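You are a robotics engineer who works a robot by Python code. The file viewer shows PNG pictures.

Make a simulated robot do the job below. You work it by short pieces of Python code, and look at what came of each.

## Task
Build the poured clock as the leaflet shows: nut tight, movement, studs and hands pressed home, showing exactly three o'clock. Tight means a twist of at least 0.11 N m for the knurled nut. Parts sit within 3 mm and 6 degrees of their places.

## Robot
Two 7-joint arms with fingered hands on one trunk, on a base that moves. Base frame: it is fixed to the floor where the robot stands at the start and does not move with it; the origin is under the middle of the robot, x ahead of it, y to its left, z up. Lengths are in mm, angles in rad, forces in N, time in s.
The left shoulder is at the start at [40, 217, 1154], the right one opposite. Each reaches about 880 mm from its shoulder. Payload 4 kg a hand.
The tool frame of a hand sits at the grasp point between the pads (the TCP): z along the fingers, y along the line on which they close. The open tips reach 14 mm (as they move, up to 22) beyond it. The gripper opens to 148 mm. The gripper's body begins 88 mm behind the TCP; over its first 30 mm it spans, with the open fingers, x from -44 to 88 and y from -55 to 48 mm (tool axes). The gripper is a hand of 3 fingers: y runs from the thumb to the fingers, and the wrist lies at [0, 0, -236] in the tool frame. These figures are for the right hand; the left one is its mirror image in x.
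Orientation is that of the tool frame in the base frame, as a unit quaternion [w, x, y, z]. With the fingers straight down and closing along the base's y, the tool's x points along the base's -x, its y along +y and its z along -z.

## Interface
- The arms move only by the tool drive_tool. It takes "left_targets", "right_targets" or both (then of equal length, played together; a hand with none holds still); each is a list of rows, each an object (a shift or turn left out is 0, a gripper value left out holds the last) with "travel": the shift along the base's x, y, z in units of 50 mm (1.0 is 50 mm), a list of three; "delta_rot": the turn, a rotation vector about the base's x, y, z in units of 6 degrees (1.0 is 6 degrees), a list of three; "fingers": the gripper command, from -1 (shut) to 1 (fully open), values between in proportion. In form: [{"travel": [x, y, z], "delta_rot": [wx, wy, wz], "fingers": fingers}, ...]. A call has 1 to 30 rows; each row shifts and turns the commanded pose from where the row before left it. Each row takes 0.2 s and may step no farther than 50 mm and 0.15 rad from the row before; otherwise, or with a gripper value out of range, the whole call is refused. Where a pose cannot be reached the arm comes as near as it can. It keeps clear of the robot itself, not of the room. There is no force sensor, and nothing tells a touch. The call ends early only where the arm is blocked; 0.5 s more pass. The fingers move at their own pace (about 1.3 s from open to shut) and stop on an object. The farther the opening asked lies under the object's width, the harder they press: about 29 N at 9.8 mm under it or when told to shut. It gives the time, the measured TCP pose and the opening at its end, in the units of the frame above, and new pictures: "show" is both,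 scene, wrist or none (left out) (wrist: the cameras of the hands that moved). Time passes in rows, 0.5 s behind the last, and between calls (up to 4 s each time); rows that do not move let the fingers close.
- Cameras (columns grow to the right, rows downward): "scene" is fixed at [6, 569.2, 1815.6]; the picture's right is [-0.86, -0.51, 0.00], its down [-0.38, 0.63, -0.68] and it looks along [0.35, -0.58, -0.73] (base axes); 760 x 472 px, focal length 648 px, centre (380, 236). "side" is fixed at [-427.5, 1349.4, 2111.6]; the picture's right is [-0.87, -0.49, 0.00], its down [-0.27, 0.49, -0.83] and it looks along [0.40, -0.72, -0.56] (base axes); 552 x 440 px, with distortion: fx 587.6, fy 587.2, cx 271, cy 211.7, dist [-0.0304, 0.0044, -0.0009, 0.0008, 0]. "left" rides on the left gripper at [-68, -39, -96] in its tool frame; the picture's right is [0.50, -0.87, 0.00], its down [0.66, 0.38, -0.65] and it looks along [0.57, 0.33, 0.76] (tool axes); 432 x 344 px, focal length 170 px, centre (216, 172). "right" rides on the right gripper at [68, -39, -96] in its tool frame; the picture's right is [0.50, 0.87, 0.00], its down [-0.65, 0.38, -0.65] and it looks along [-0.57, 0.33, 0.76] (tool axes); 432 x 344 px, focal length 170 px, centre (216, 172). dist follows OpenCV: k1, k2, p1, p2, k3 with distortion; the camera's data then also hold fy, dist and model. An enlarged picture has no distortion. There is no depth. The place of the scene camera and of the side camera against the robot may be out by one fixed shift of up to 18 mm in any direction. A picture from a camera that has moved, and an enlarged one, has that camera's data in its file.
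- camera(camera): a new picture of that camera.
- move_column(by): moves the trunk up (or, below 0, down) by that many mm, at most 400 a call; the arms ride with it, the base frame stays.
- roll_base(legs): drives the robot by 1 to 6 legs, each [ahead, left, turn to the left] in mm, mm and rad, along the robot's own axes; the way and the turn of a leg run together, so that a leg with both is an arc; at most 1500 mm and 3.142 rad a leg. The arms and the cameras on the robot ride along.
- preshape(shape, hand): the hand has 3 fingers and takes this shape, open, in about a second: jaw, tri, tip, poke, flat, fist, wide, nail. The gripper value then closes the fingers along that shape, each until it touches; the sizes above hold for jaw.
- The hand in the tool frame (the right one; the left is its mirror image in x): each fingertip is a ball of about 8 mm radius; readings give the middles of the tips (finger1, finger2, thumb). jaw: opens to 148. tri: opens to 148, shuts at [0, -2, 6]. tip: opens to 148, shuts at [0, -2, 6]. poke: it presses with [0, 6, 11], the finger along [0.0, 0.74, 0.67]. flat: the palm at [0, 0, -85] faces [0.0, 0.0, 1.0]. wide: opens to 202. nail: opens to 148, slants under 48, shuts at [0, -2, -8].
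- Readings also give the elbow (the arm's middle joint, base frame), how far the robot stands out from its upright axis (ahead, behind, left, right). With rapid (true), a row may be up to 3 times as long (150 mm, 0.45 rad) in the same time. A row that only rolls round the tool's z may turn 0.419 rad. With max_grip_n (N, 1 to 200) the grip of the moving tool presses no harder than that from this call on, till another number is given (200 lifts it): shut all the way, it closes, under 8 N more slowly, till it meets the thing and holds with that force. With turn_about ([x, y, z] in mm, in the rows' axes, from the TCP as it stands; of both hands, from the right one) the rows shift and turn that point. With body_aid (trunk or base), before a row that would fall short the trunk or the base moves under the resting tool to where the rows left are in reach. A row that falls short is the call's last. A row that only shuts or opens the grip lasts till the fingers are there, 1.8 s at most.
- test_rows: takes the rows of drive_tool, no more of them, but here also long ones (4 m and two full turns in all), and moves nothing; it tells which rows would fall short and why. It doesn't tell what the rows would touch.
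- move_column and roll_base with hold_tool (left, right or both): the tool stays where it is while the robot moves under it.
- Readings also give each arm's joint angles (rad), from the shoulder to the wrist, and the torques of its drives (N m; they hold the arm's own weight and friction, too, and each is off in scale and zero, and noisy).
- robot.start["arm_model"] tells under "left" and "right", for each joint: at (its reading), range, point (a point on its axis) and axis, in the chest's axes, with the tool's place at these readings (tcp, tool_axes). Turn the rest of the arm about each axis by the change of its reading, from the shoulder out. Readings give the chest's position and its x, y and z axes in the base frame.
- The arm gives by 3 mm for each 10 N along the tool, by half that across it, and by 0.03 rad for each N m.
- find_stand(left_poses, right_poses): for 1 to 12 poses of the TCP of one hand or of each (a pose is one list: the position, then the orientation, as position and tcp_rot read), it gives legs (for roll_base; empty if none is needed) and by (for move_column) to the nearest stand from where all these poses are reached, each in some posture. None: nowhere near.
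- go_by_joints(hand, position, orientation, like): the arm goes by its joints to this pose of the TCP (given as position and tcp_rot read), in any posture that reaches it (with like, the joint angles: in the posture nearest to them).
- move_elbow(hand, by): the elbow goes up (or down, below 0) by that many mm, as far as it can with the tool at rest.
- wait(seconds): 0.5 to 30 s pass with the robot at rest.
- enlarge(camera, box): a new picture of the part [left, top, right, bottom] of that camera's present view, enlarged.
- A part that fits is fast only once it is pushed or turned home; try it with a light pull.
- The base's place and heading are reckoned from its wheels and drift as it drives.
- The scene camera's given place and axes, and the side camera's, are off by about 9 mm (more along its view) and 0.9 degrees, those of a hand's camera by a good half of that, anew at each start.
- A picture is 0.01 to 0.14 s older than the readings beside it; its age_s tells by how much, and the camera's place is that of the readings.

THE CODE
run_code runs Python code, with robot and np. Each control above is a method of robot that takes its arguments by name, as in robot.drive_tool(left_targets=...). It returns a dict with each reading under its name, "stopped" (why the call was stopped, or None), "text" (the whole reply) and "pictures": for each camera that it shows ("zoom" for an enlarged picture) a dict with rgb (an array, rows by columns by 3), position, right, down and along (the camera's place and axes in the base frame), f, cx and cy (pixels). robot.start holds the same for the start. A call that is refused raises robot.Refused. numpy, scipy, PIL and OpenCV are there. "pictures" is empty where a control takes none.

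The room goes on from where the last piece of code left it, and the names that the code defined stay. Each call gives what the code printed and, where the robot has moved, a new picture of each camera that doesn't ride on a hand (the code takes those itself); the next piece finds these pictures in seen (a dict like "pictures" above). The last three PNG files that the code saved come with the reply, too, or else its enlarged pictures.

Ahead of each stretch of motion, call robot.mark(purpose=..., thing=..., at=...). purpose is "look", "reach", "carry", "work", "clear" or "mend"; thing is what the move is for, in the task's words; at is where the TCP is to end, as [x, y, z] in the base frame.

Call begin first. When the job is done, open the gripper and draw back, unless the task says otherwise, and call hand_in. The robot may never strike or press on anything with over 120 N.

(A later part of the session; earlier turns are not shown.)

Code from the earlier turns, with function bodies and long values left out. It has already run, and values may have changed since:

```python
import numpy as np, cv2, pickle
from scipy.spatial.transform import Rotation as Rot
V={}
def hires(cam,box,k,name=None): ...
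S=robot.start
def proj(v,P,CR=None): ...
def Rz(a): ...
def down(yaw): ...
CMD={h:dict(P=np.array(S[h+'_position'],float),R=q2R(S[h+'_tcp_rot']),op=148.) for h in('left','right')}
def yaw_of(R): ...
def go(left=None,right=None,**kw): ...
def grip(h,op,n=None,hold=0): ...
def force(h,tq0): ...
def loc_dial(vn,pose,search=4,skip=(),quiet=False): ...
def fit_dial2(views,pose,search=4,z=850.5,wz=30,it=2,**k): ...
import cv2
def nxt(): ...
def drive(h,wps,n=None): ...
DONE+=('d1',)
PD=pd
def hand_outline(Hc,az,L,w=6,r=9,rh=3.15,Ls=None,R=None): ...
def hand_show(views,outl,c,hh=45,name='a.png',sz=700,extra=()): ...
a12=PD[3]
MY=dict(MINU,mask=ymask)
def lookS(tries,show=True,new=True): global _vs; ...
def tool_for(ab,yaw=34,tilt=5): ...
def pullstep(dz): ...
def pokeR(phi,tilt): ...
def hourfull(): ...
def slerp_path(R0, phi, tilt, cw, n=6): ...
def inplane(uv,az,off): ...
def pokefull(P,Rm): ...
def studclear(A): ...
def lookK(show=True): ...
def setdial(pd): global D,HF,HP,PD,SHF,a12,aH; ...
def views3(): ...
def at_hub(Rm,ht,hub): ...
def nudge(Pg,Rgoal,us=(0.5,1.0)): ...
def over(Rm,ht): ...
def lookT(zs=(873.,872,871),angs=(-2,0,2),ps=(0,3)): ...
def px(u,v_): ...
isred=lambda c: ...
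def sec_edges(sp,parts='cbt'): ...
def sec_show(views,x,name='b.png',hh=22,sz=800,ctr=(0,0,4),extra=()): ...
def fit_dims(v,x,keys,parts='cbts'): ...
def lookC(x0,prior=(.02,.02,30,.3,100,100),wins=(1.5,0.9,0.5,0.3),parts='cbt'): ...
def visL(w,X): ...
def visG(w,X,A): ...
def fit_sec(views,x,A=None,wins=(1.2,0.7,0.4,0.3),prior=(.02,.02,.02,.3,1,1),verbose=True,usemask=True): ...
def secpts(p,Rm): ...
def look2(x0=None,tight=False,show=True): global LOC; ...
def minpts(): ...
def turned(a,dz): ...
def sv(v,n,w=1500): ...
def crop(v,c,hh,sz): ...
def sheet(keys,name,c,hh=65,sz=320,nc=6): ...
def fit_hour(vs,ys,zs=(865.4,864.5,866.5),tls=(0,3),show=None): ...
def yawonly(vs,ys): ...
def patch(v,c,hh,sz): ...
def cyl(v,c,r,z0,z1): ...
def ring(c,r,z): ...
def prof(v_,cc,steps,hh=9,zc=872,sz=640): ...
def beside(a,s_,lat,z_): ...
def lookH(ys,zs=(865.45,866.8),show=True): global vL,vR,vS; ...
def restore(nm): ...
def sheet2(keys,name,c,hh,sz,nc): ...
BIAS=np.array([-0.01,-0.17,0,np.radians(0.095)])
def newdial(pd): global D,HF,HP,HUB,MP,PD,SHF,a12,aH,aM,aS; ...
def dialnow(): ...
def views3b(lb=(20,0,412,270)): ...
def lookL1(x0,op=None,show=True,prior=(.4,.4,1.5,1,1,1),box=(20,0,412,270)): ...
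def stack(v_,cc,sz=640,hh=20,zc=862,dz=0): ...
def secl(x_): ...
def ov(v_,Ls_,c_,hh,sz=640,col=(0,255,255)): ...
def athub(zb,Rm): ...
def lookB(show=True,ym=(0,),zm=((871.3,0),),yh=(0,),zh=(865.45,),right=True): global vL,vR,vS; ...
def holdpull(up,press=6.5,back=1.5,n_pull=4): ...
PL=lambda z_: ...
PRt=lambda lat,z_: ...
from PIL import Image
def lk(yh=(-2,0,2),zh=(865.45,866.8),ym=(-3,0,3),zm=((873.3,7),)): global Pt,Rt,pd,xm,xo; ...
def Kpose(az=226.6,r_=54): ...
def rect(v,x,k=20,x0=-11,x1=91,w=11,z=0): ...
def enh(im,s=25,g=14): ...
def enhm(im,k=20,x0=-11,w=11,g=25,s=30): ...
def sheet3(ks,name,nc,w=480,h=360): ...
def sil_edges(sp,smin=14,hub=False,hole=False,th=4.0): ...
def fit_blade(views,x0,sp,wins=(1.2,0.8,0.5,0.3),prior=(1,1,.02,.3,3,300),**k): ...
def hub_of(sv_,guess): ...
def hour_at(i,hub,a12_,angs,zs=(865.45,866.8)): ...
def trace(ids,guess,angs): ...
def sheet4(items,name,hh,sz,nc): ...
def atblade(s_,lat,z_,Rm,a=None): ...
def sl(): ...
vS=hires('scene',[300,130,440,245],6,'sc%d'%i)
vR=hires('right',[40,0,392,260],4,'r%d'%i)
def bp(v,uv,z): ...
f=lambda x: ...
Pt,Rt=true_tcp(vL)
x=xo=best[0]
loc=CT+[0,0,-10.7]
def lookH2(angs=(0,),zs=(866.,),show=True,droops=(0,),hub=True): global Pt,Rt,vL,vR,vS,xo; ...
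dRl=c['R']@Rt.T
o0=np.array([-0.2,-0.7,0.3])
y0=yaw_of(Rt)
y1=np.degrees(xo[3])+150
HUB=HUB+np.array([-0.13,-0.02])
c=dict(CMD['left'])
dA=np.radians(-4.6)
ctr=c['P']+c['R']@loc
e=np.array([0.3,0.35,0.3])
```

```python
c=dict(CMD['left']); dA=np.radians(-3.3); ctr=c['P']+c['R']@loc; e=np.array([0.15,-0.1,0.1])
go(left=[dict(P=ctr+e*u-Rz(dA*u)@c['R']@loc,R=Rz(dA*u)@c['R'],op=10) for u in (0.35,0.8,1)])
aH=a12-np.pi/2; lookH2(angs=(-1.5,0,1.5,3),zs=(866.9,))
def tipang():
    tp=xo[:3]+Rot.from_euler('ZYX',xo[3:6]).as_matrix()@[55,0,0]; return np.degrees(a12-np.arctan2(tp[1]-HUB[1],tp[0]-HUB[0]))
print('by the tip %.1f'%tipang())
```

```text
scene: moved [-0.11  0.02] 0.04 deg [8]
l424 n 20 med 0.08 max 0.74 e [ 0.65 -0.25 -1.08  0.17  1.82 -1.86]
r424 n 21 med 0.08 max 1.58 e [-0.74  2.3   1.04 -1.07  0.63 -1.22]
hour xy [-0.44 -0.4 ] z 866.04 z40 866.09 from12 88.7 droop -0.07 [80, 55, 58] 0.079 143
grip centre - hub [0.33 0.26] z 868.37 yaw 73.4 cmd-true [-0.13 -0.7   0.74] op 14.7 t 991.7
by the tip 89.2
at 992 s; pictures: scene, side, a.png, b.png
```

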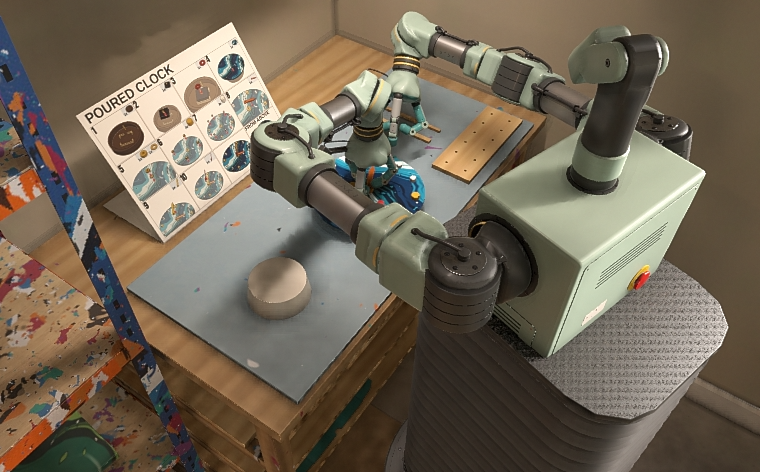

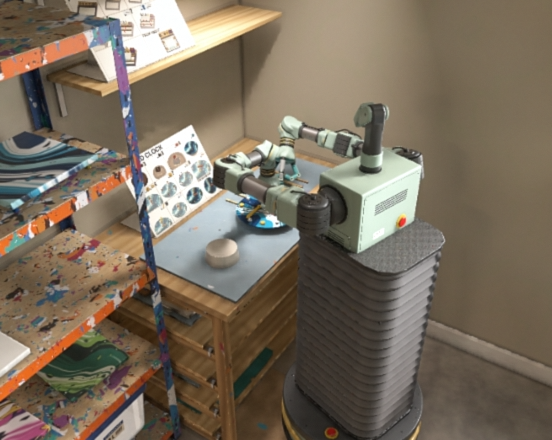

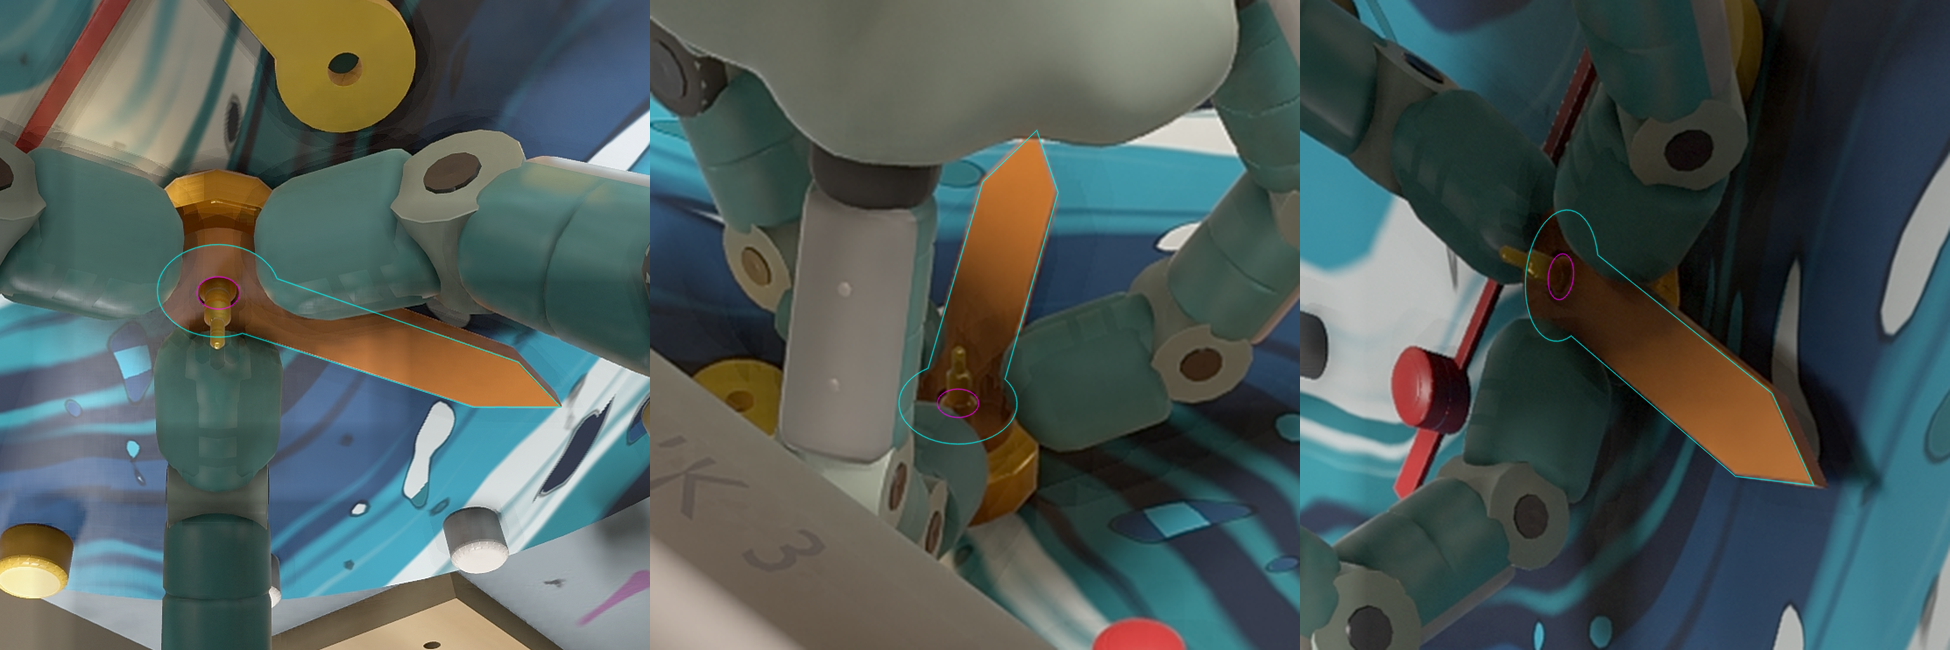

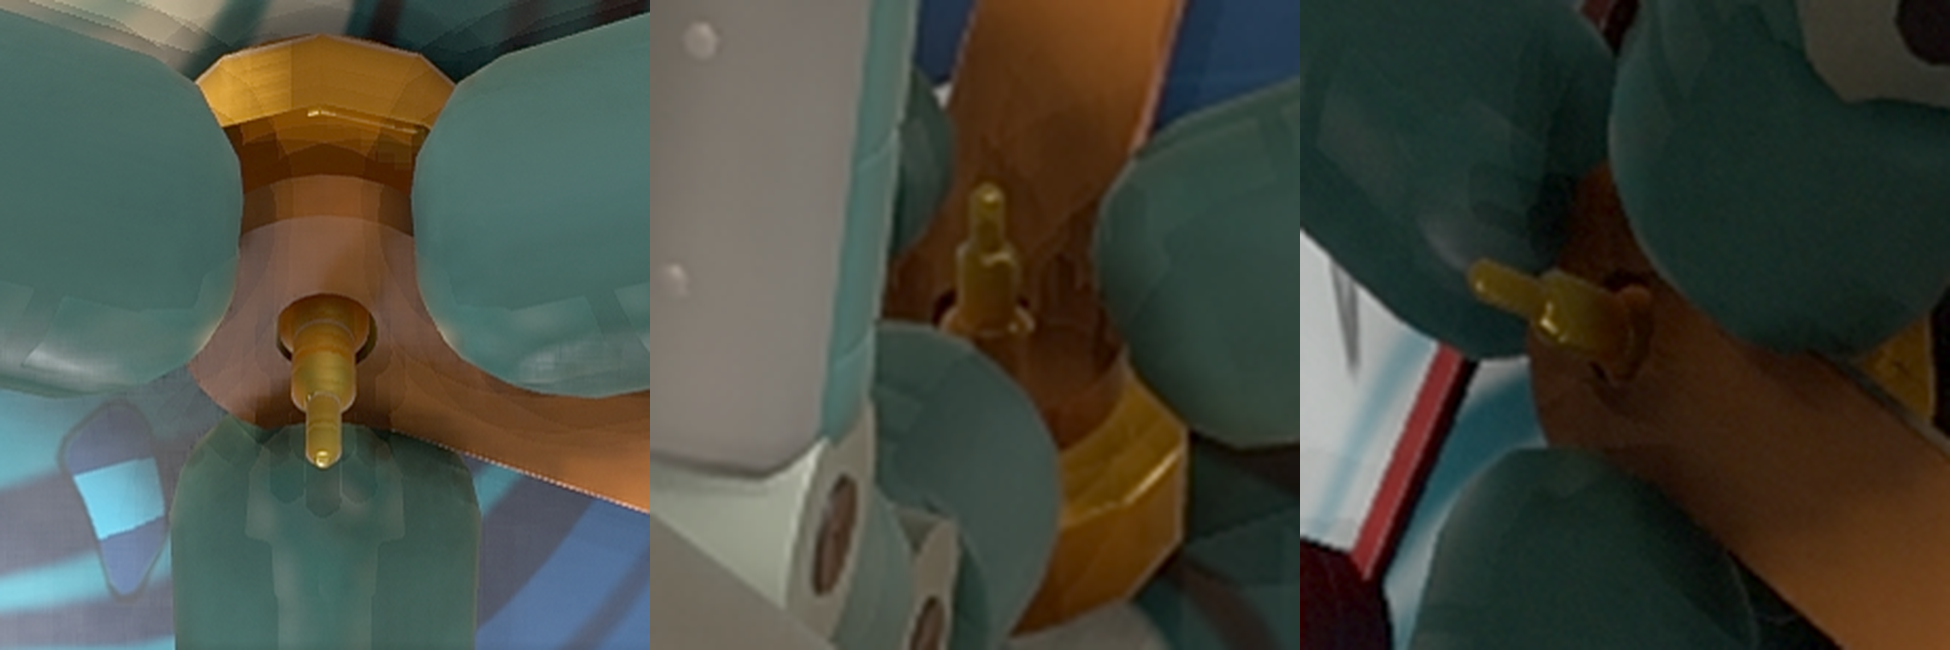

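```python
c=dict(CMD['left']); dA=np.radians(-0.6); ctr=c['P']+c['R']@loc; tq0=np.array(S['left_joint torques'])
robot.mark(purpose='work',thing='hour hand (press home)',at=(Pt-[0,0,3]).tolist())
drive('left',[dict(P=ctr+[0,0,-z_]-Rz(dA)@c['R']@loc,R=Rz(dA)@c['R'],op=10) for z_ in (0.8,2.2,3.4,3.8,3.8,2.2)],n=5)
print(S['left_opening'],S['left_fingertips'],force('left',tq0))
lookH2(angs=(-3,-1.5,0,1.5,3),zs=(865.5,)); print('by the tip %.1f'%tipang())
```

```text
14.8 [[-12.5, 7.9, -9.3], [13.1, 7.9, -8.6], [0.2, -14.1, -8.7]] [-0.75  0.86  2.37]
scene: moved [-0.1  -0.02] 0.04 deg [8]
l426 n 20 med 0.08 max 0.89 e [-0.19 -1.57  0.19 -0.74  0.35 -3.11]
r426 n 21 med 0.06 max 1.68 e [-0.87  2.21  1.43 -0.7   1.23 -2.48]
hour xy [-0.7  -0.46] z 865.09 z40 865.07 from12 88.7 droop 0.03 [78, 50, 51] 0.075 136
grip centre - hub [ 0.23 -0.02] z 866.87 yaw 72.8 cmd-true [-0.02 -0.42  0.04] op 14.8 t 993.1
by the tip 89.5
at 993 s; pictures: scene, side, a.png, b.png
```

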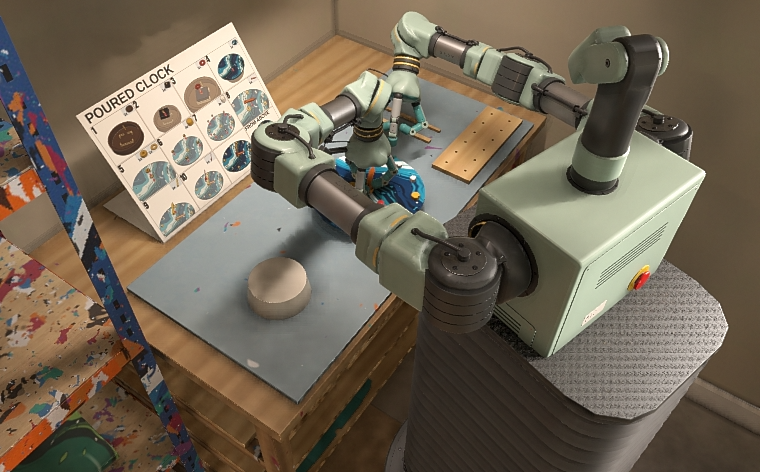

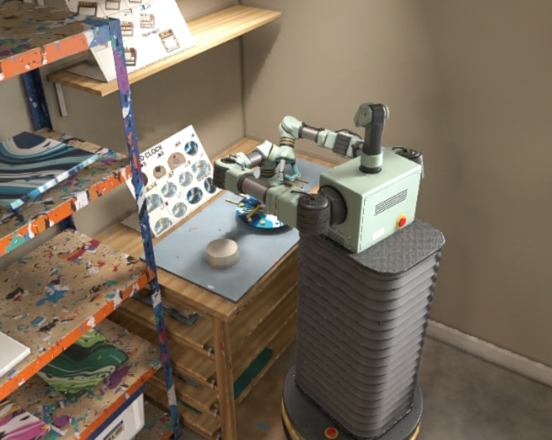

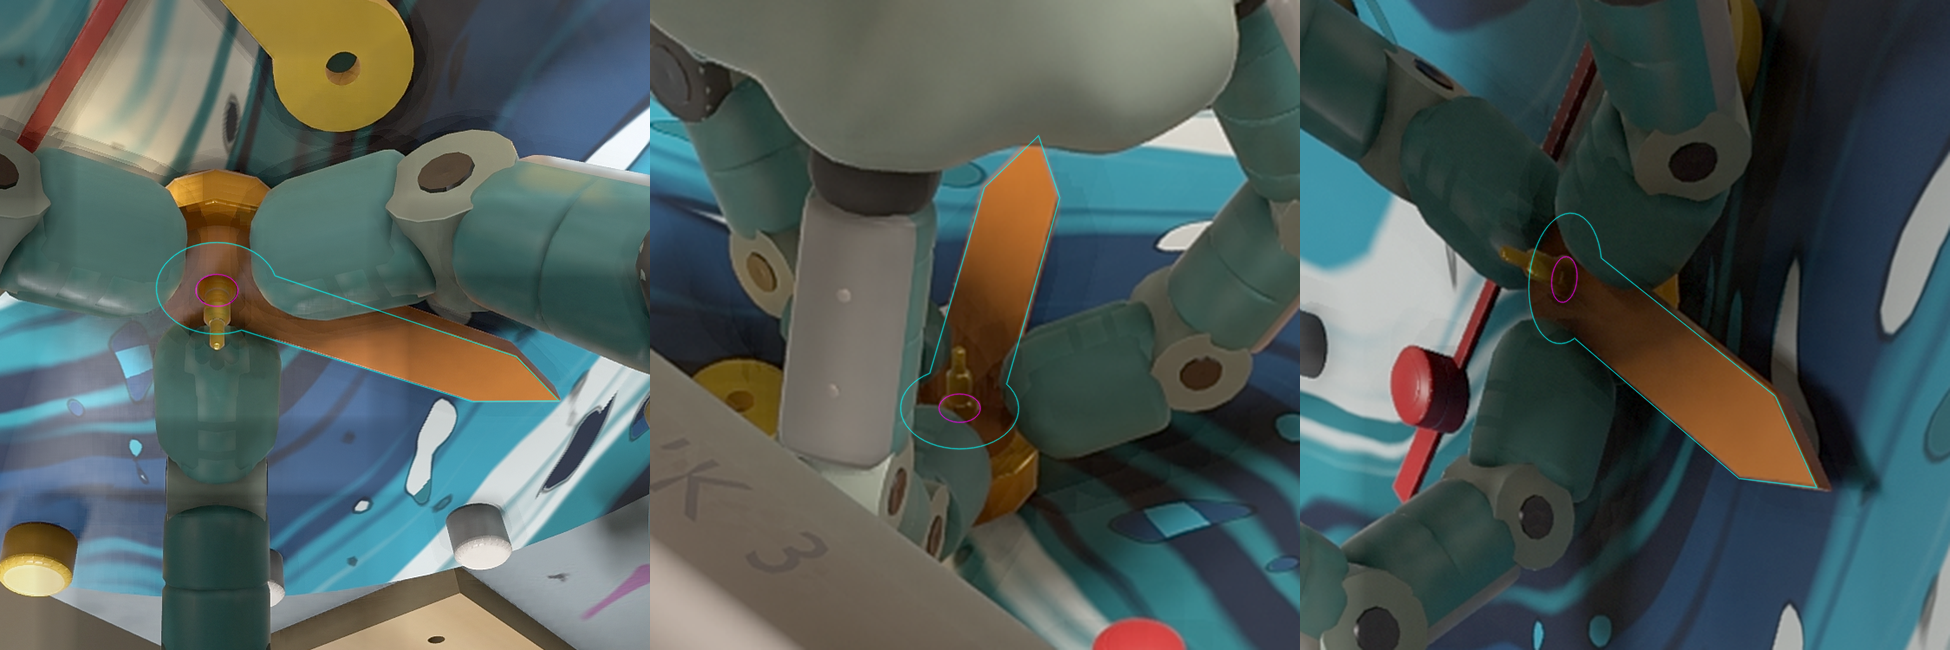

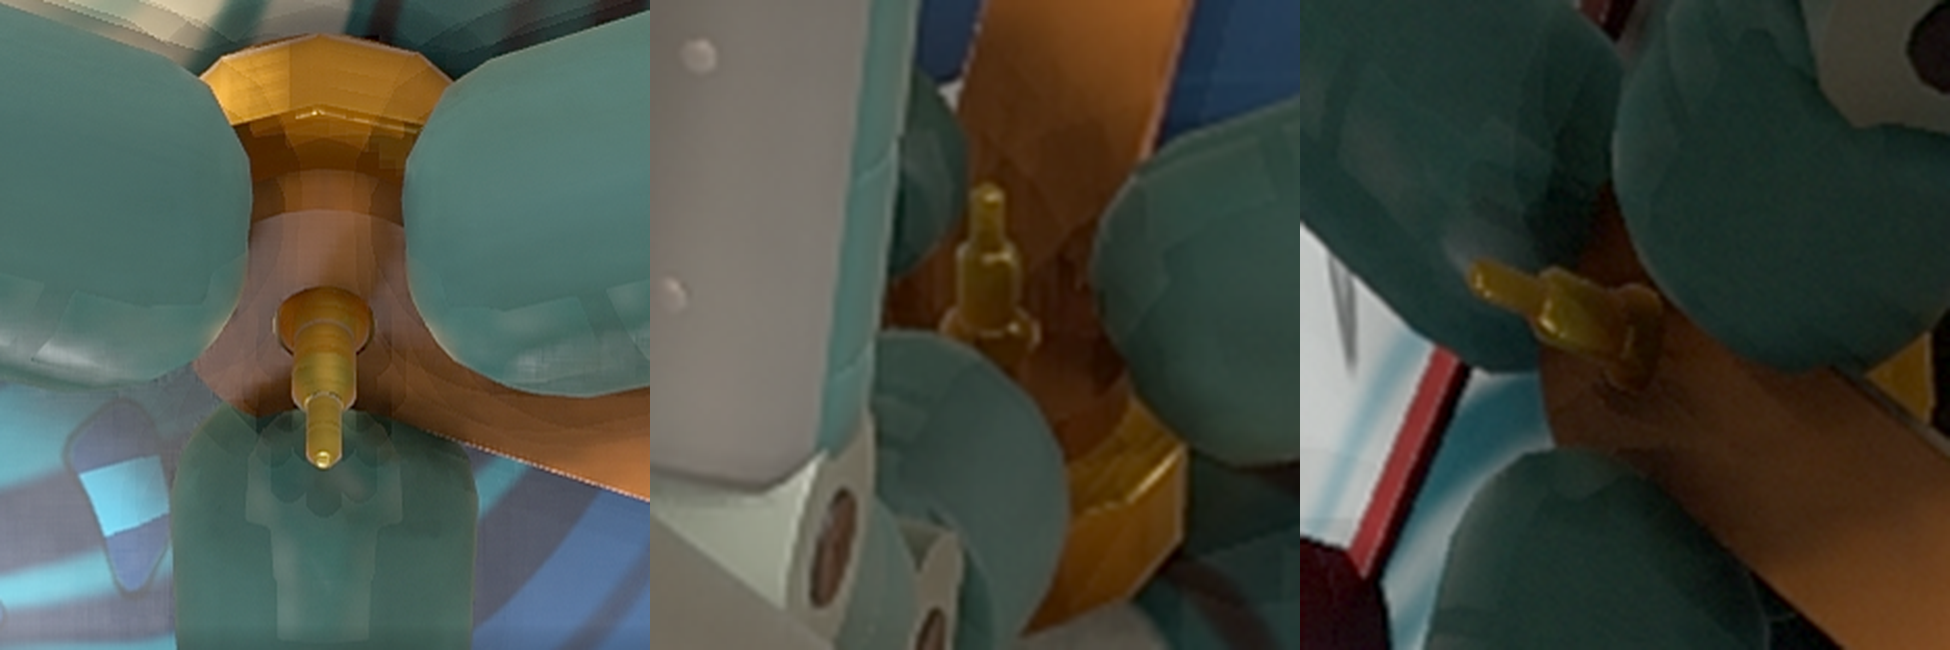

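```python
c=dict(CMD['left']); ctr=c['P']+c['R']@loc
robot.mark(purpose='work',thing='hour hand (light pull)',at=(Pt+[0,0,1.4]).tolist())
drive('left',[dict(P=c['P']+[0,0,z_],R=c['R'],op=10) for z_ in (0.8,1.4,1.4)],n=4)
p1=robot.enlarge(camera='left',box=[180,135,252,192])['pictures']['zoom']['rgb']
dA=np.radians(5.5)
drive('left',[dict(P=ctr+[0,0,z_]-Rz(dA*u)@c['R']@loc,R=Rz(dA*u)@c['R'],op=o) for u,z_,o in ((0,1.4,22),(0.1,1.2,29),(0.6,0,29),(1,-1.5,29))],n=10)
lookH2(angs=(-1.5,0,1.5),zs=(865.5,867)); print('by the tip %.1f'%tipang()); Image.fromarray(p1).resize((864,688),Image.BICUBIC).save('c.png')
```

```text
scene: moved [-0.11 -0.04] 0.11 deg [9]
l428 n 21 med 0.08 max 1.47 e [ 0.42 -0.43  0.08  0.64 -0.52 -2.72]
r428 n 19 med 0.06 max 1.66 e [-0.93  2.16  1.45 -0.55  0.91 -2.78]
hour xy [-0.39 -0.24] z 865.58 z40 865.19 from12 89.1 droop 0.56 [107, 49, 72] 0.070 161
grip centre - hub [0.44 0.19] z 865.15 yaw 78.1 cmd-true [-0.22 -0.67  0.26] op 28.6 t 996.2
by the tip 89.6
at 996 s; pictures: scene, side, a.png, b.png, c.png
```

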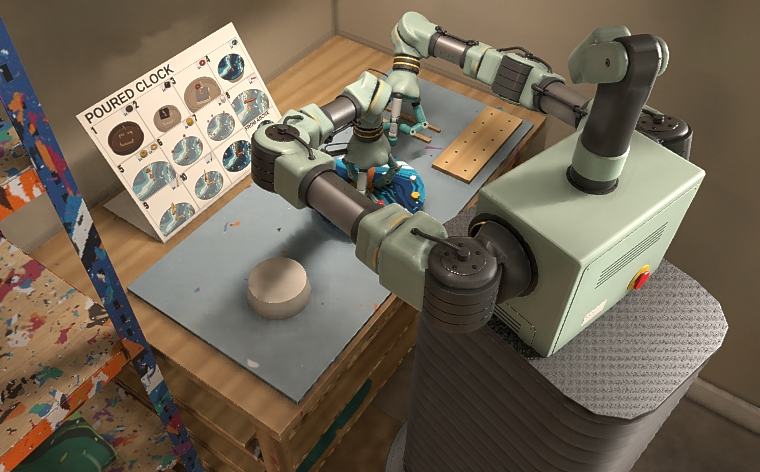

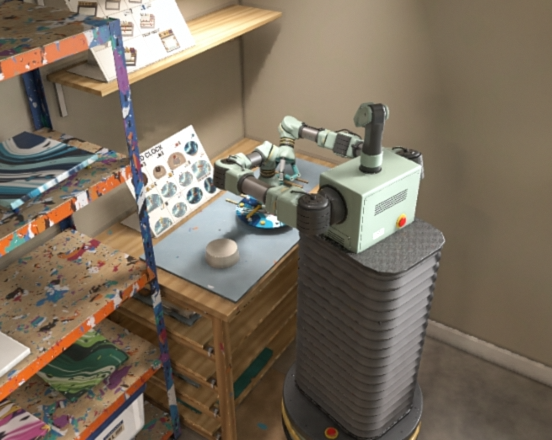

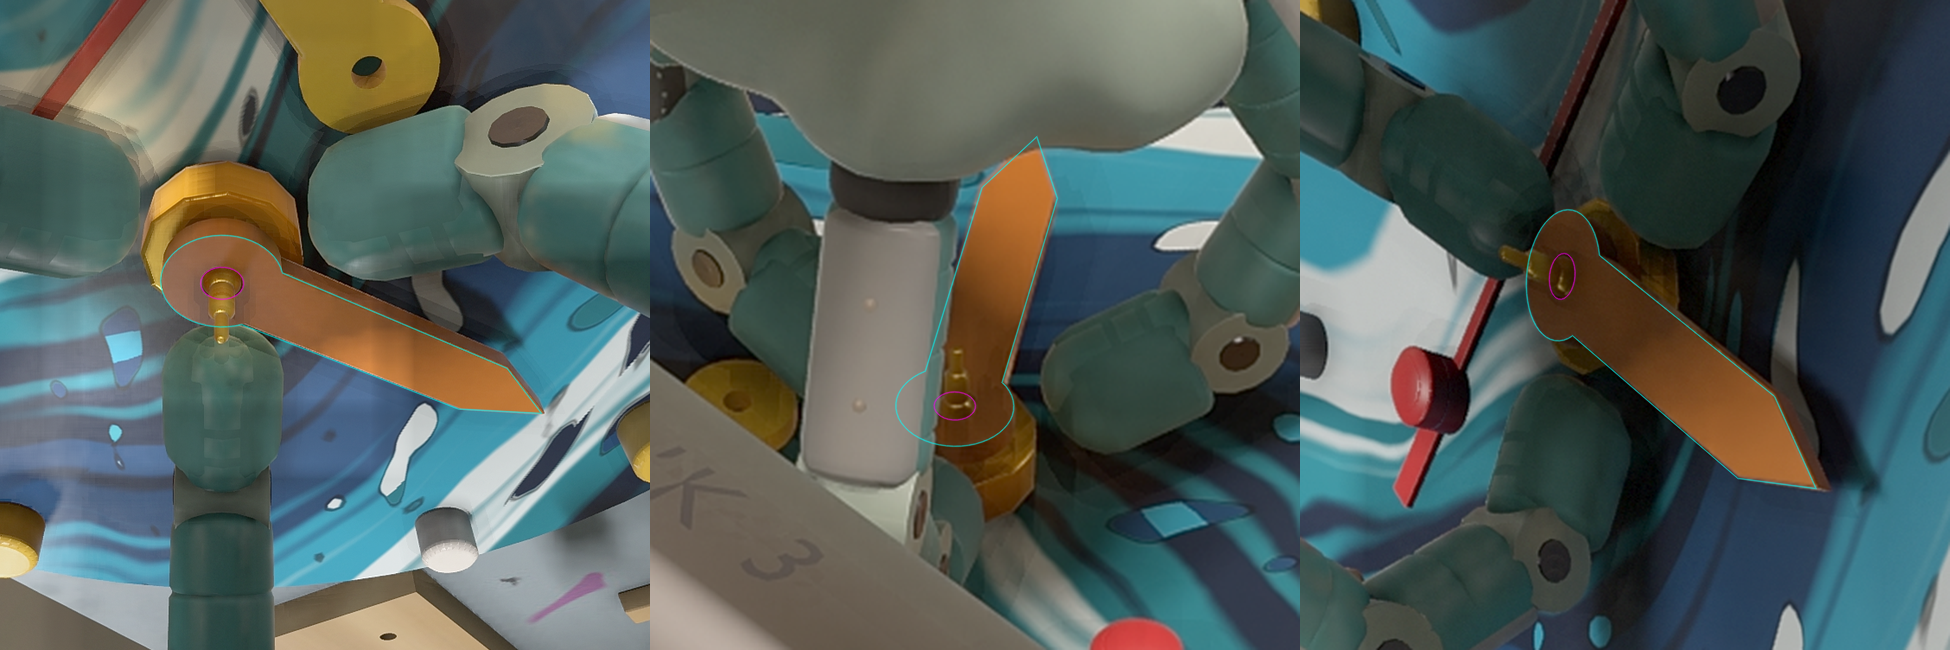

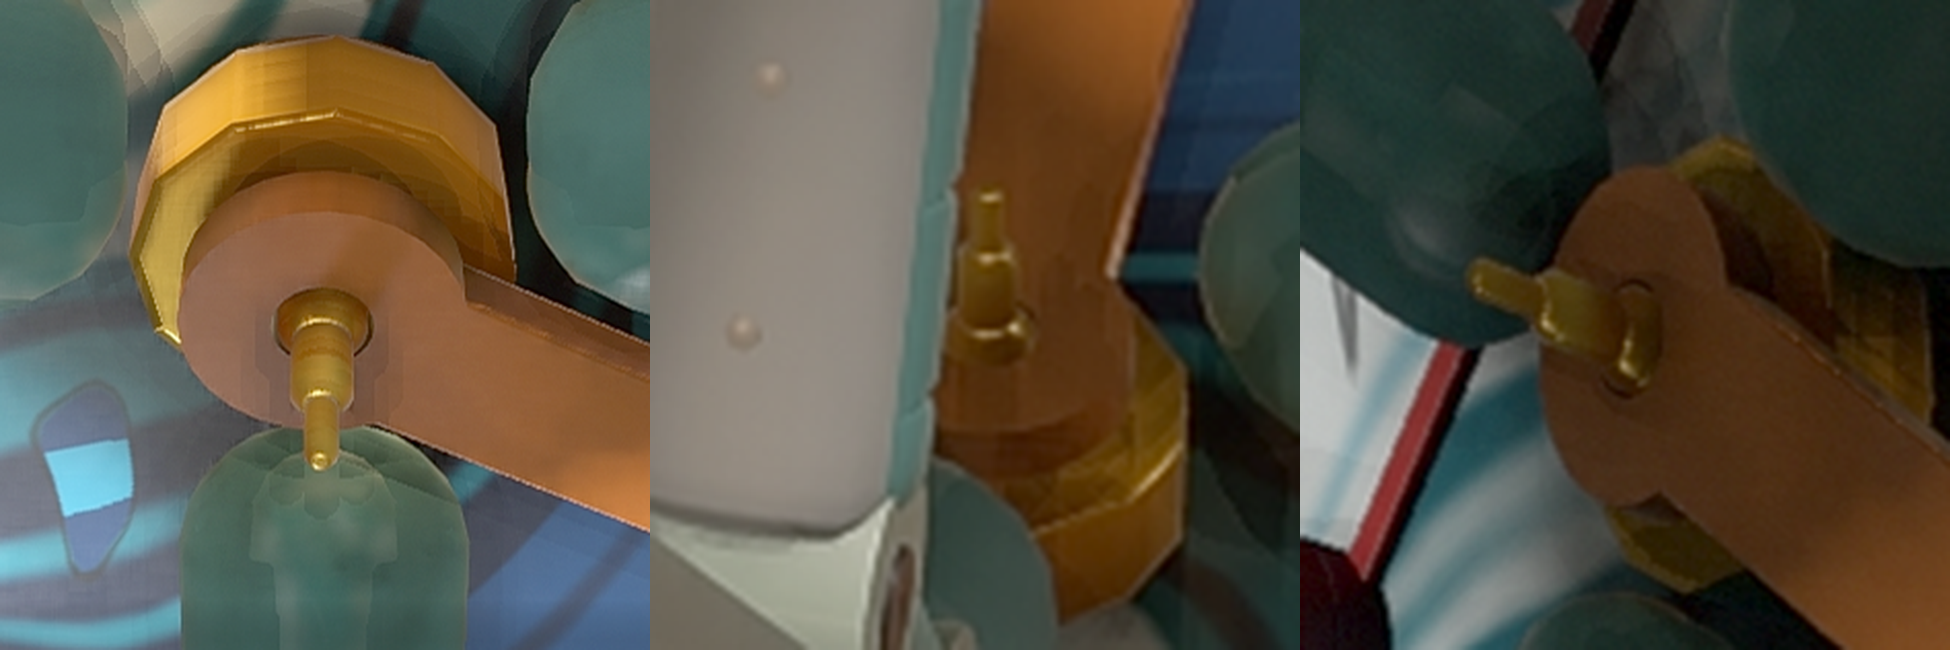

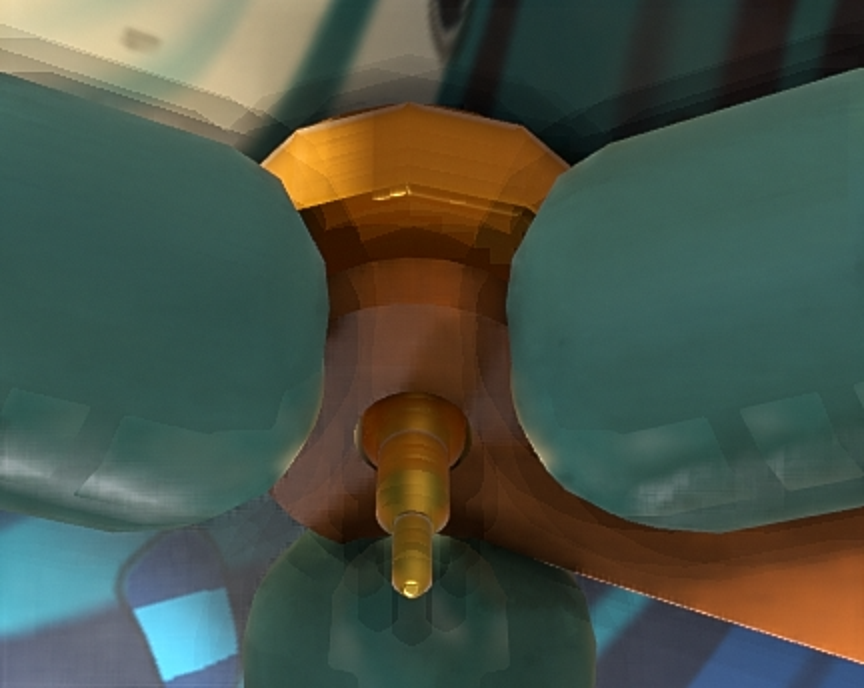

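```python
aH=a12-np.radians(89.4); HUB=HUB+np.array([-0.25,-0.15]); SHF=HUB.copy()
c=dict(CMD['left']); g_=Pt+Rt@loc; e=np.r_[HUB-g_[:2],861.2-g_[2]]; ctr=c['P']+c['R']@loc+e; dxy=np.r_[np.array([498.,-307.])-HUB,0]; dA=np.radians(-15)
robot.mark(purpose='mend',thing='clock',at=(Pt+e+dxy).tolist())
drive('left',[dict(P=c['P']+e*u,R=c['R'],op=o) for u,o in ((0.55,29),(1,28),(1,16),(1,16))],n=14); print(S['left_opening'])
us=np.linspace(0,1,11)[1:]; us=us*us*(3-2*us); us=np.r_[us,0.97]
drive('left',[dict(P=ctr+dxy*u-Rz(dA*u)@c['R']@loc,R=Rz(dA*u)@c['R'],op=16) for u in us]); print(S['left_opening'],S['left_fingertips'],S['t'])
c2=dict(CMD['left']); drive('left',[dict(P=c2['P']+[0,0,z_],R=c2['R'],op=29) for z_ in (0.8,1.5,5)],n=4)
s_=hires('scene',[310,130,450,250],6,'sv%d'%nxt()); best=None
for fr in (0.9,0.97):
  for fa in (0.5,0.65,0.8,0.95):
    pd=PD.copy(); pd[:4]+=BIAS*[1,1,0,1]; pd[:2]+=dxy[:2]*fr; pd[3]+=dA*fa
    try:
        for _ in range(2): pd,res,n=fit_dial2([s_],pd,z=850.47,skip=DONE)
    except Exception as ex: continue
    if best is None or n[0]>best[1]: best=(pd,n[0])
pd=best[0]; print(pd[:2]-BIAS[:2],np.degrees(pd[3]-BIAS[3]),best[1]); sv(s_,'c.png')
```

```text
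22.2
22.1 [[-15.8, 9.4, -9.9], [14.0, 7.4, -9.9], [0.0, -19.2, -9.0]] 1000.2
[ 502.1  -304.85] 12.012124672329065 9
at 1002 s; pictures: scene, side, c.png
```

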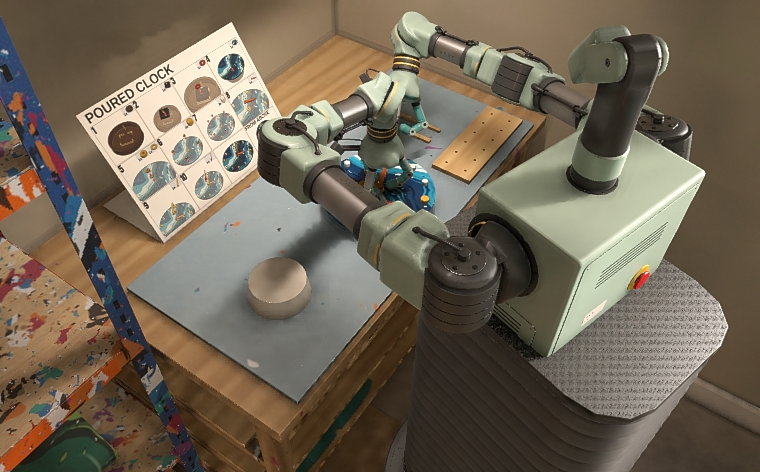

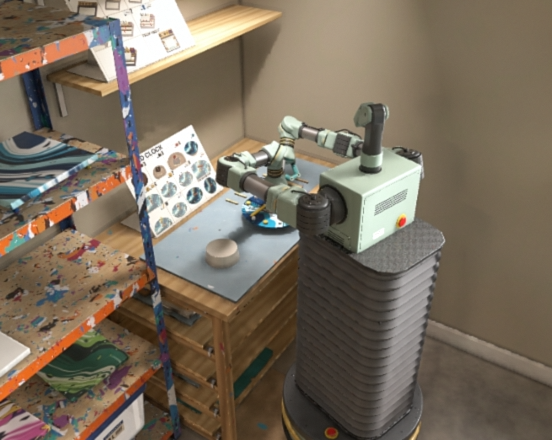

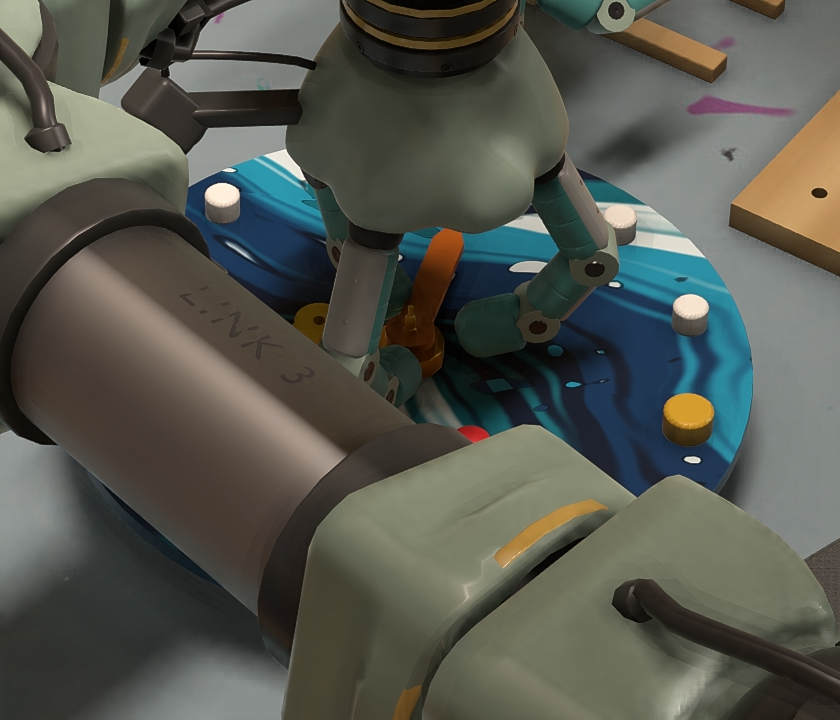

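```python
newdial(pd); lookH2(angs=(-3,0,3,6),zs=(865.5,)); print('by the tip %.1f'%tipang())
i=nxt(); vL2=hires('left',[0,0,432,200],5,'l%d'%i); loc_dial('l%d'%i,PD,skip=DONE)
Q=Rz(a12-np.radians(12.0))[:2,:2]; h0=HUB+Q@(np.array([545.6,-296.2])-np.array([508.95,-303.9])); best=None
for y0 in (75,78,81):
    x,n,m,g=fit_blade([vL2,vS,vR],np.r_[h0,855,np.radians(y0)+a12-np.radians(12),np.radians(-1),0],MY,wins=(3,2,1.2,0.8,0.5,0.3),prior=(.02,.02,.2,.3,1,3),hole=True,hub=True)
    if best is None or g>best[3]: best=(x,n,m,g)
xmd=best[0]; print(xmd[:3],np.degrees(xmd[3:]),best[1:])
def Rb_(x): return Rot.from_euler('ZYX',x[3:6]).as_matrix()
ol=hand_outline(xmd[:3],0,MY['L'],w=6,r=9,rh=MY['rh'],Ls=MY['Ls'],R=Rb_(xmd)); hand_show([vL2,vS,vR],ol,xmd[:3]+Rb_(xmd)@[25,0,0],60,'b.png',650); sv(vL2,'c.png',1400)
```

```text
dial [ 502.1  -304.85] 12.01 hub [ 501.97 -305.32]
scene: moved [ 0.01 -0.01] 0.01 deg [9]
l431 n 16 med 0.06 max 0.59 e [-0.43 -0.53 -0.45 -0.01 -1.5  -0.95]
r431 n 17 med 0.07 max 1.54 e [-0.81  2.29  1.21 -0.69  2.69 -1.89]
hour xy [-0.28 -0.09] z 865.78 z40 865.31 from12 88.0 droop 0.67 [99, 60, 65] 0.089 157
grip centre - hub [-4.57 -1.41] z 865.89 yaw 63.8 cmd-true [ 1.08 -0.44  0.56] op 28.5 t 1002.0
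by the tip 88.3
l432 n 8 med 0.18 max 0.69 e [-0.42 -0.65 -0.65  0.56 -2.02 -1.42]
[ 536.92 -300.17  857.25] [79.18  1.43 -0.34] ([123, 30, 40], np.float64(0.05627839992828248), 166)
at 1002 s; pictures: a.png, b.png, c.png
```

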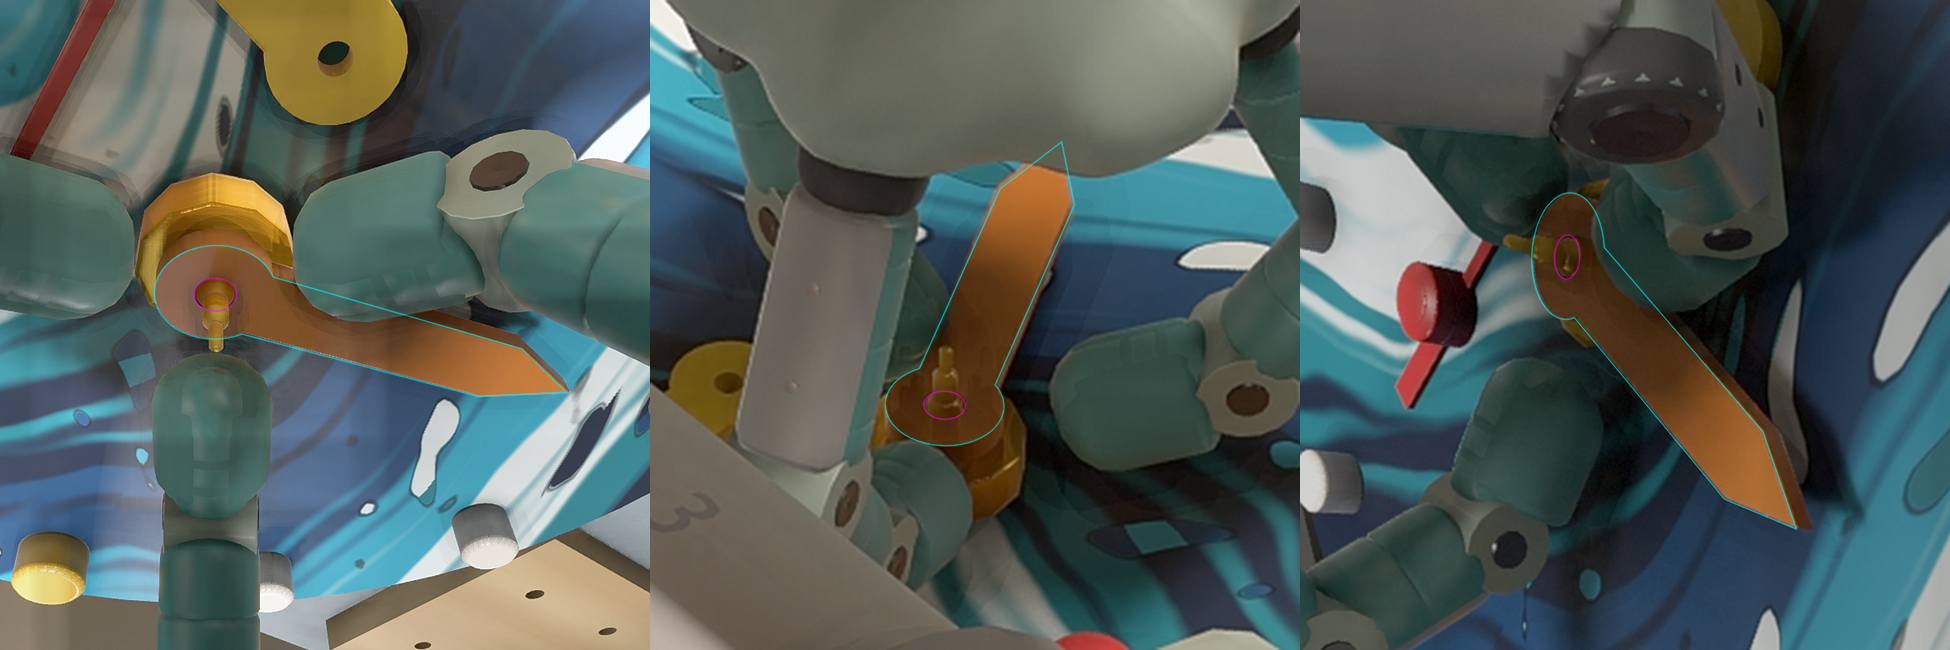

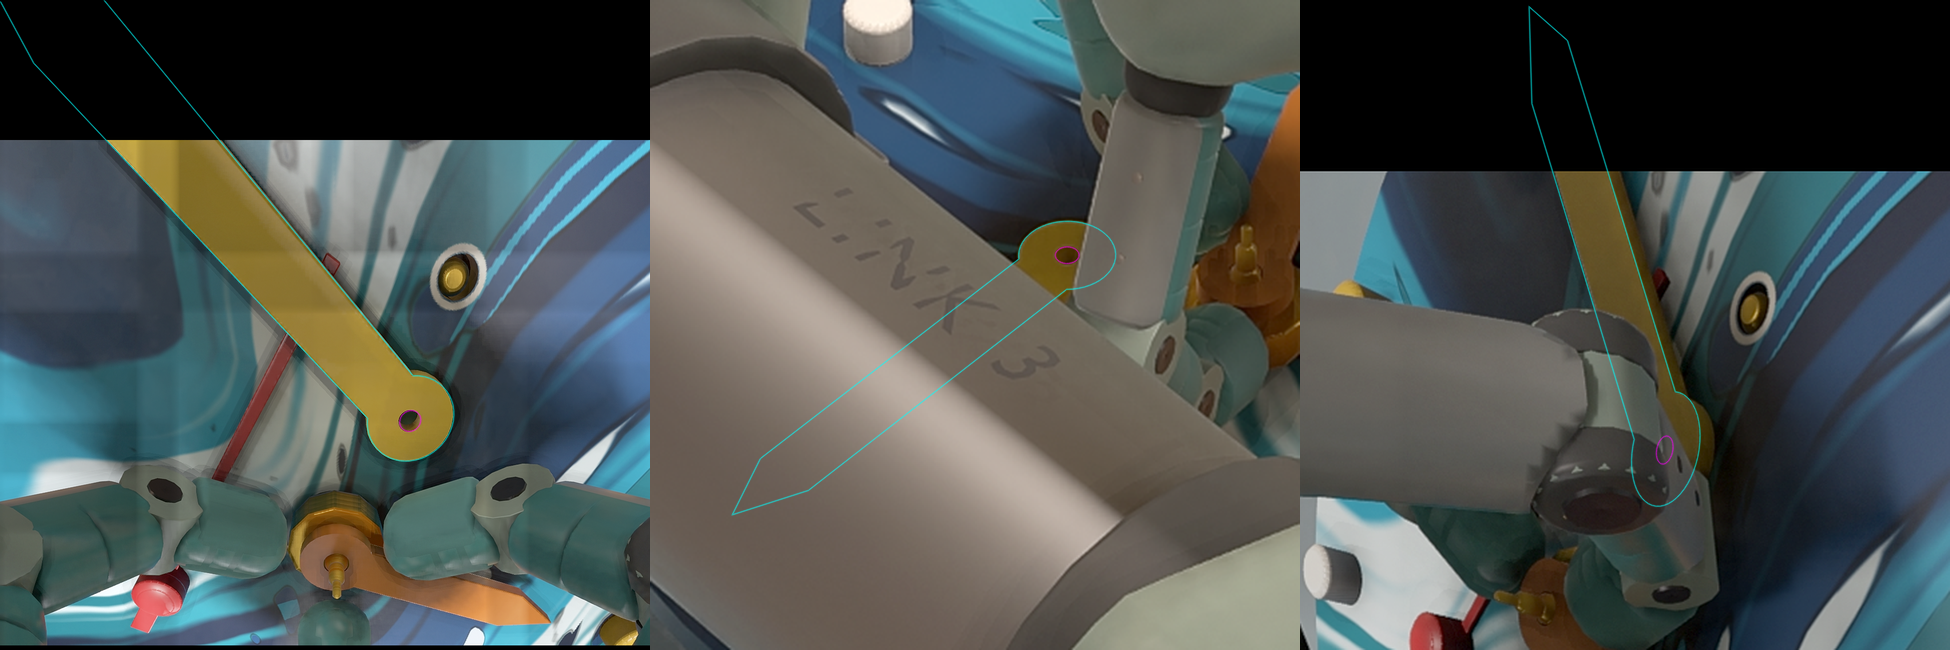

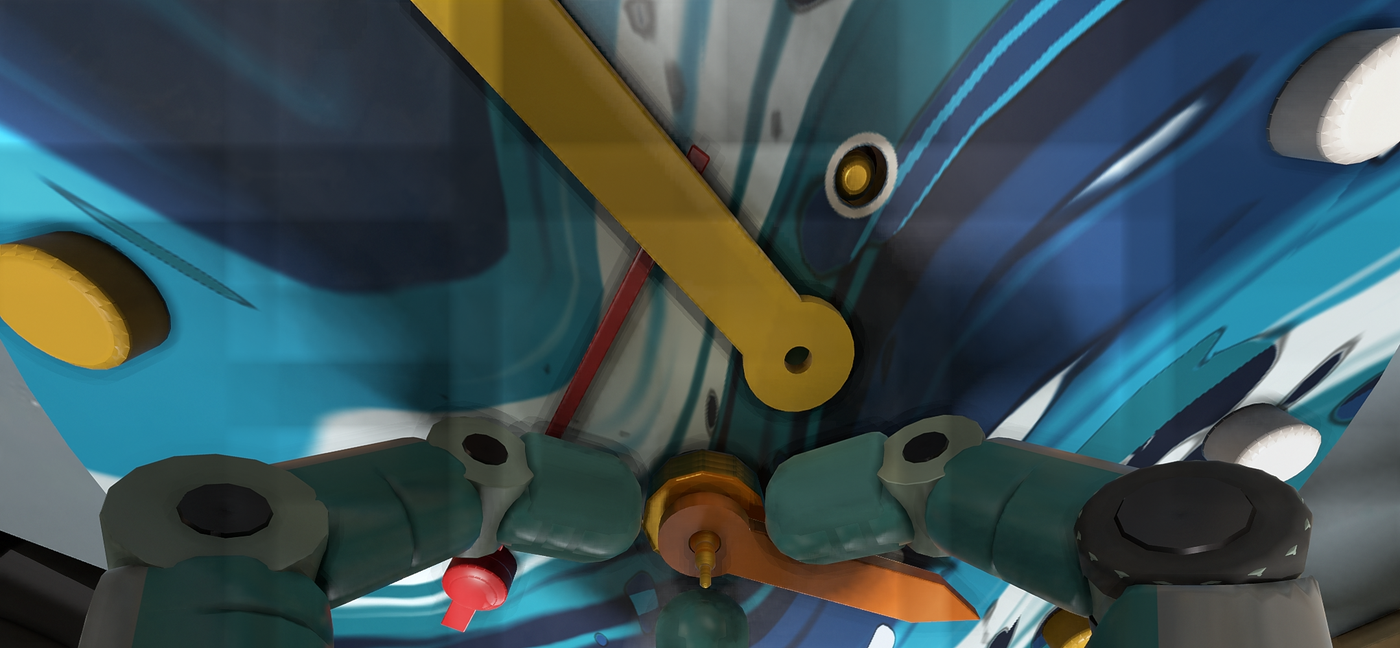

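```python
def rectb(v,x,k=12,x0=-10,x1=60,w=10):
    gx,gy=np.meshgrid(np.arange(x0,x1,1/k),np.arange(w,-w,-1/k)); X=np.stack([gx,gy,np.zeros_like(gx)],-1).reshape(-1,3)@Rb_(x).T+x[:3]
    uv=proj(v,X).reshape(gx.shape+(2,)).astype(np.float32); im=cv2.remap(v['rgb'],uv[...,0],uv[...,1],cv2.INTER_LINEAR).astype(np.float32)
    rr=np.hypot(gx,gy); M=(((np.abs(gy)<5.4)&(gx>0))|(rr<8.4))&(rr>2.8)&(im[...,0]>1.8*im[...,2])&(im[...,1]>0.6*im[...,0])&(im[...,0]>40)
    M=cv2.erode(M.astype(np.uint8),np.ones((3,3))).astype(np.float32); f=np.log(im[...,:2].sum(2)+5)
    G=lambda s:cv2.GaussianBlur(f*M,(0,0),s)/np.maximum(cv2.GaussianBlur(M,(0,0),s),1e-3)
    return np.where(M>0,G(2.5)-G(14),np.nan)
def stack(items):
    out=[]
    for k,x0 in items:
        try:
            x,n,m,g=fit_blade([V[k]],x0,MY,wins=(2,1.2,0.8,0.5,0.3),prior=(.02,.02,1,.3,3,10),hole=True,hub=True)
            if g>45: out.append(rectb(V[k],x))
            print(k,g,end='; ')
        except Exception as e: print(k,'x',end='; ')
    print(); return out
r_=np.radians
good=stack([('l381',[507,-304.9,873.5,r_(11.2),r_(7),0]),('l383',[507,-304.9,873.5,r_(11.2),r_(7),0]),('l385',[509,-304.1,873.5,r_(12.6),r_(7),0]),('l387',[509,-304.1,873.5,r_(12.5),r_(7),0]),('l379',[507,-304.9,873.5,r_(11.4),r_(7),0]),('l377',[507,-304.9,873.5,r_(11.4),r_(7),0])])
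now=stack([(k,[545.6,-296.2,857.2,r_(79),r_(1.4),0]) for k in ('l389','l391','l393','l395','l397','l399','l401')]+[(k,xmd) for k in ('l431','l432')])
import warnings; warnings.simplefilter('ignore')
def show(L): return np.clip(128+np.nan_to_num(L)*128/0.012,0,255).astype(np.uint8)
A_=np.nanmedian(good,0); B_=np.nanmedian(now,0)
Image.fromarray(np.vstack([np.hstack([show(A_),show(B_)])]+[np.hstack([show(good[i]),show(now[i])]) for i in range(min(len(good),len(now),4))])).save('a.png')
def cor(a,b):
    m=np.isfinite(a)&np.isfinite(b); a=np.clip(a[m],-.01,.01); b=np.clip(b[m],-.01,.01); return np.corrcoef(a,b)[0,1]
h1=len(good)//2; print('good-good',cor(np.nanmedian(good[:h1],0),np.nanmedian(good[h1:],0)),'now-now',cor(np.nanmedian(now[:3],0),np.nanmedian(now[4:],0)),'good-now',cor(A_,B_),'mirrored',cor(A_,B_[::-1]))
```

```text
l381 91; l383 92; l385 87; l387 117; l379 115; l377 118; 
l389 125; l391 122; l393 128; l395 120; l397 87; l399 56; l401 60; l431 103; l432 108; 
good-good 0.2557027879796598 now-now 0.21093462847988548 good-now 0.038889826312878024 mirrored 0.023135701273438076
at 1002 s; pictures: a.png
```

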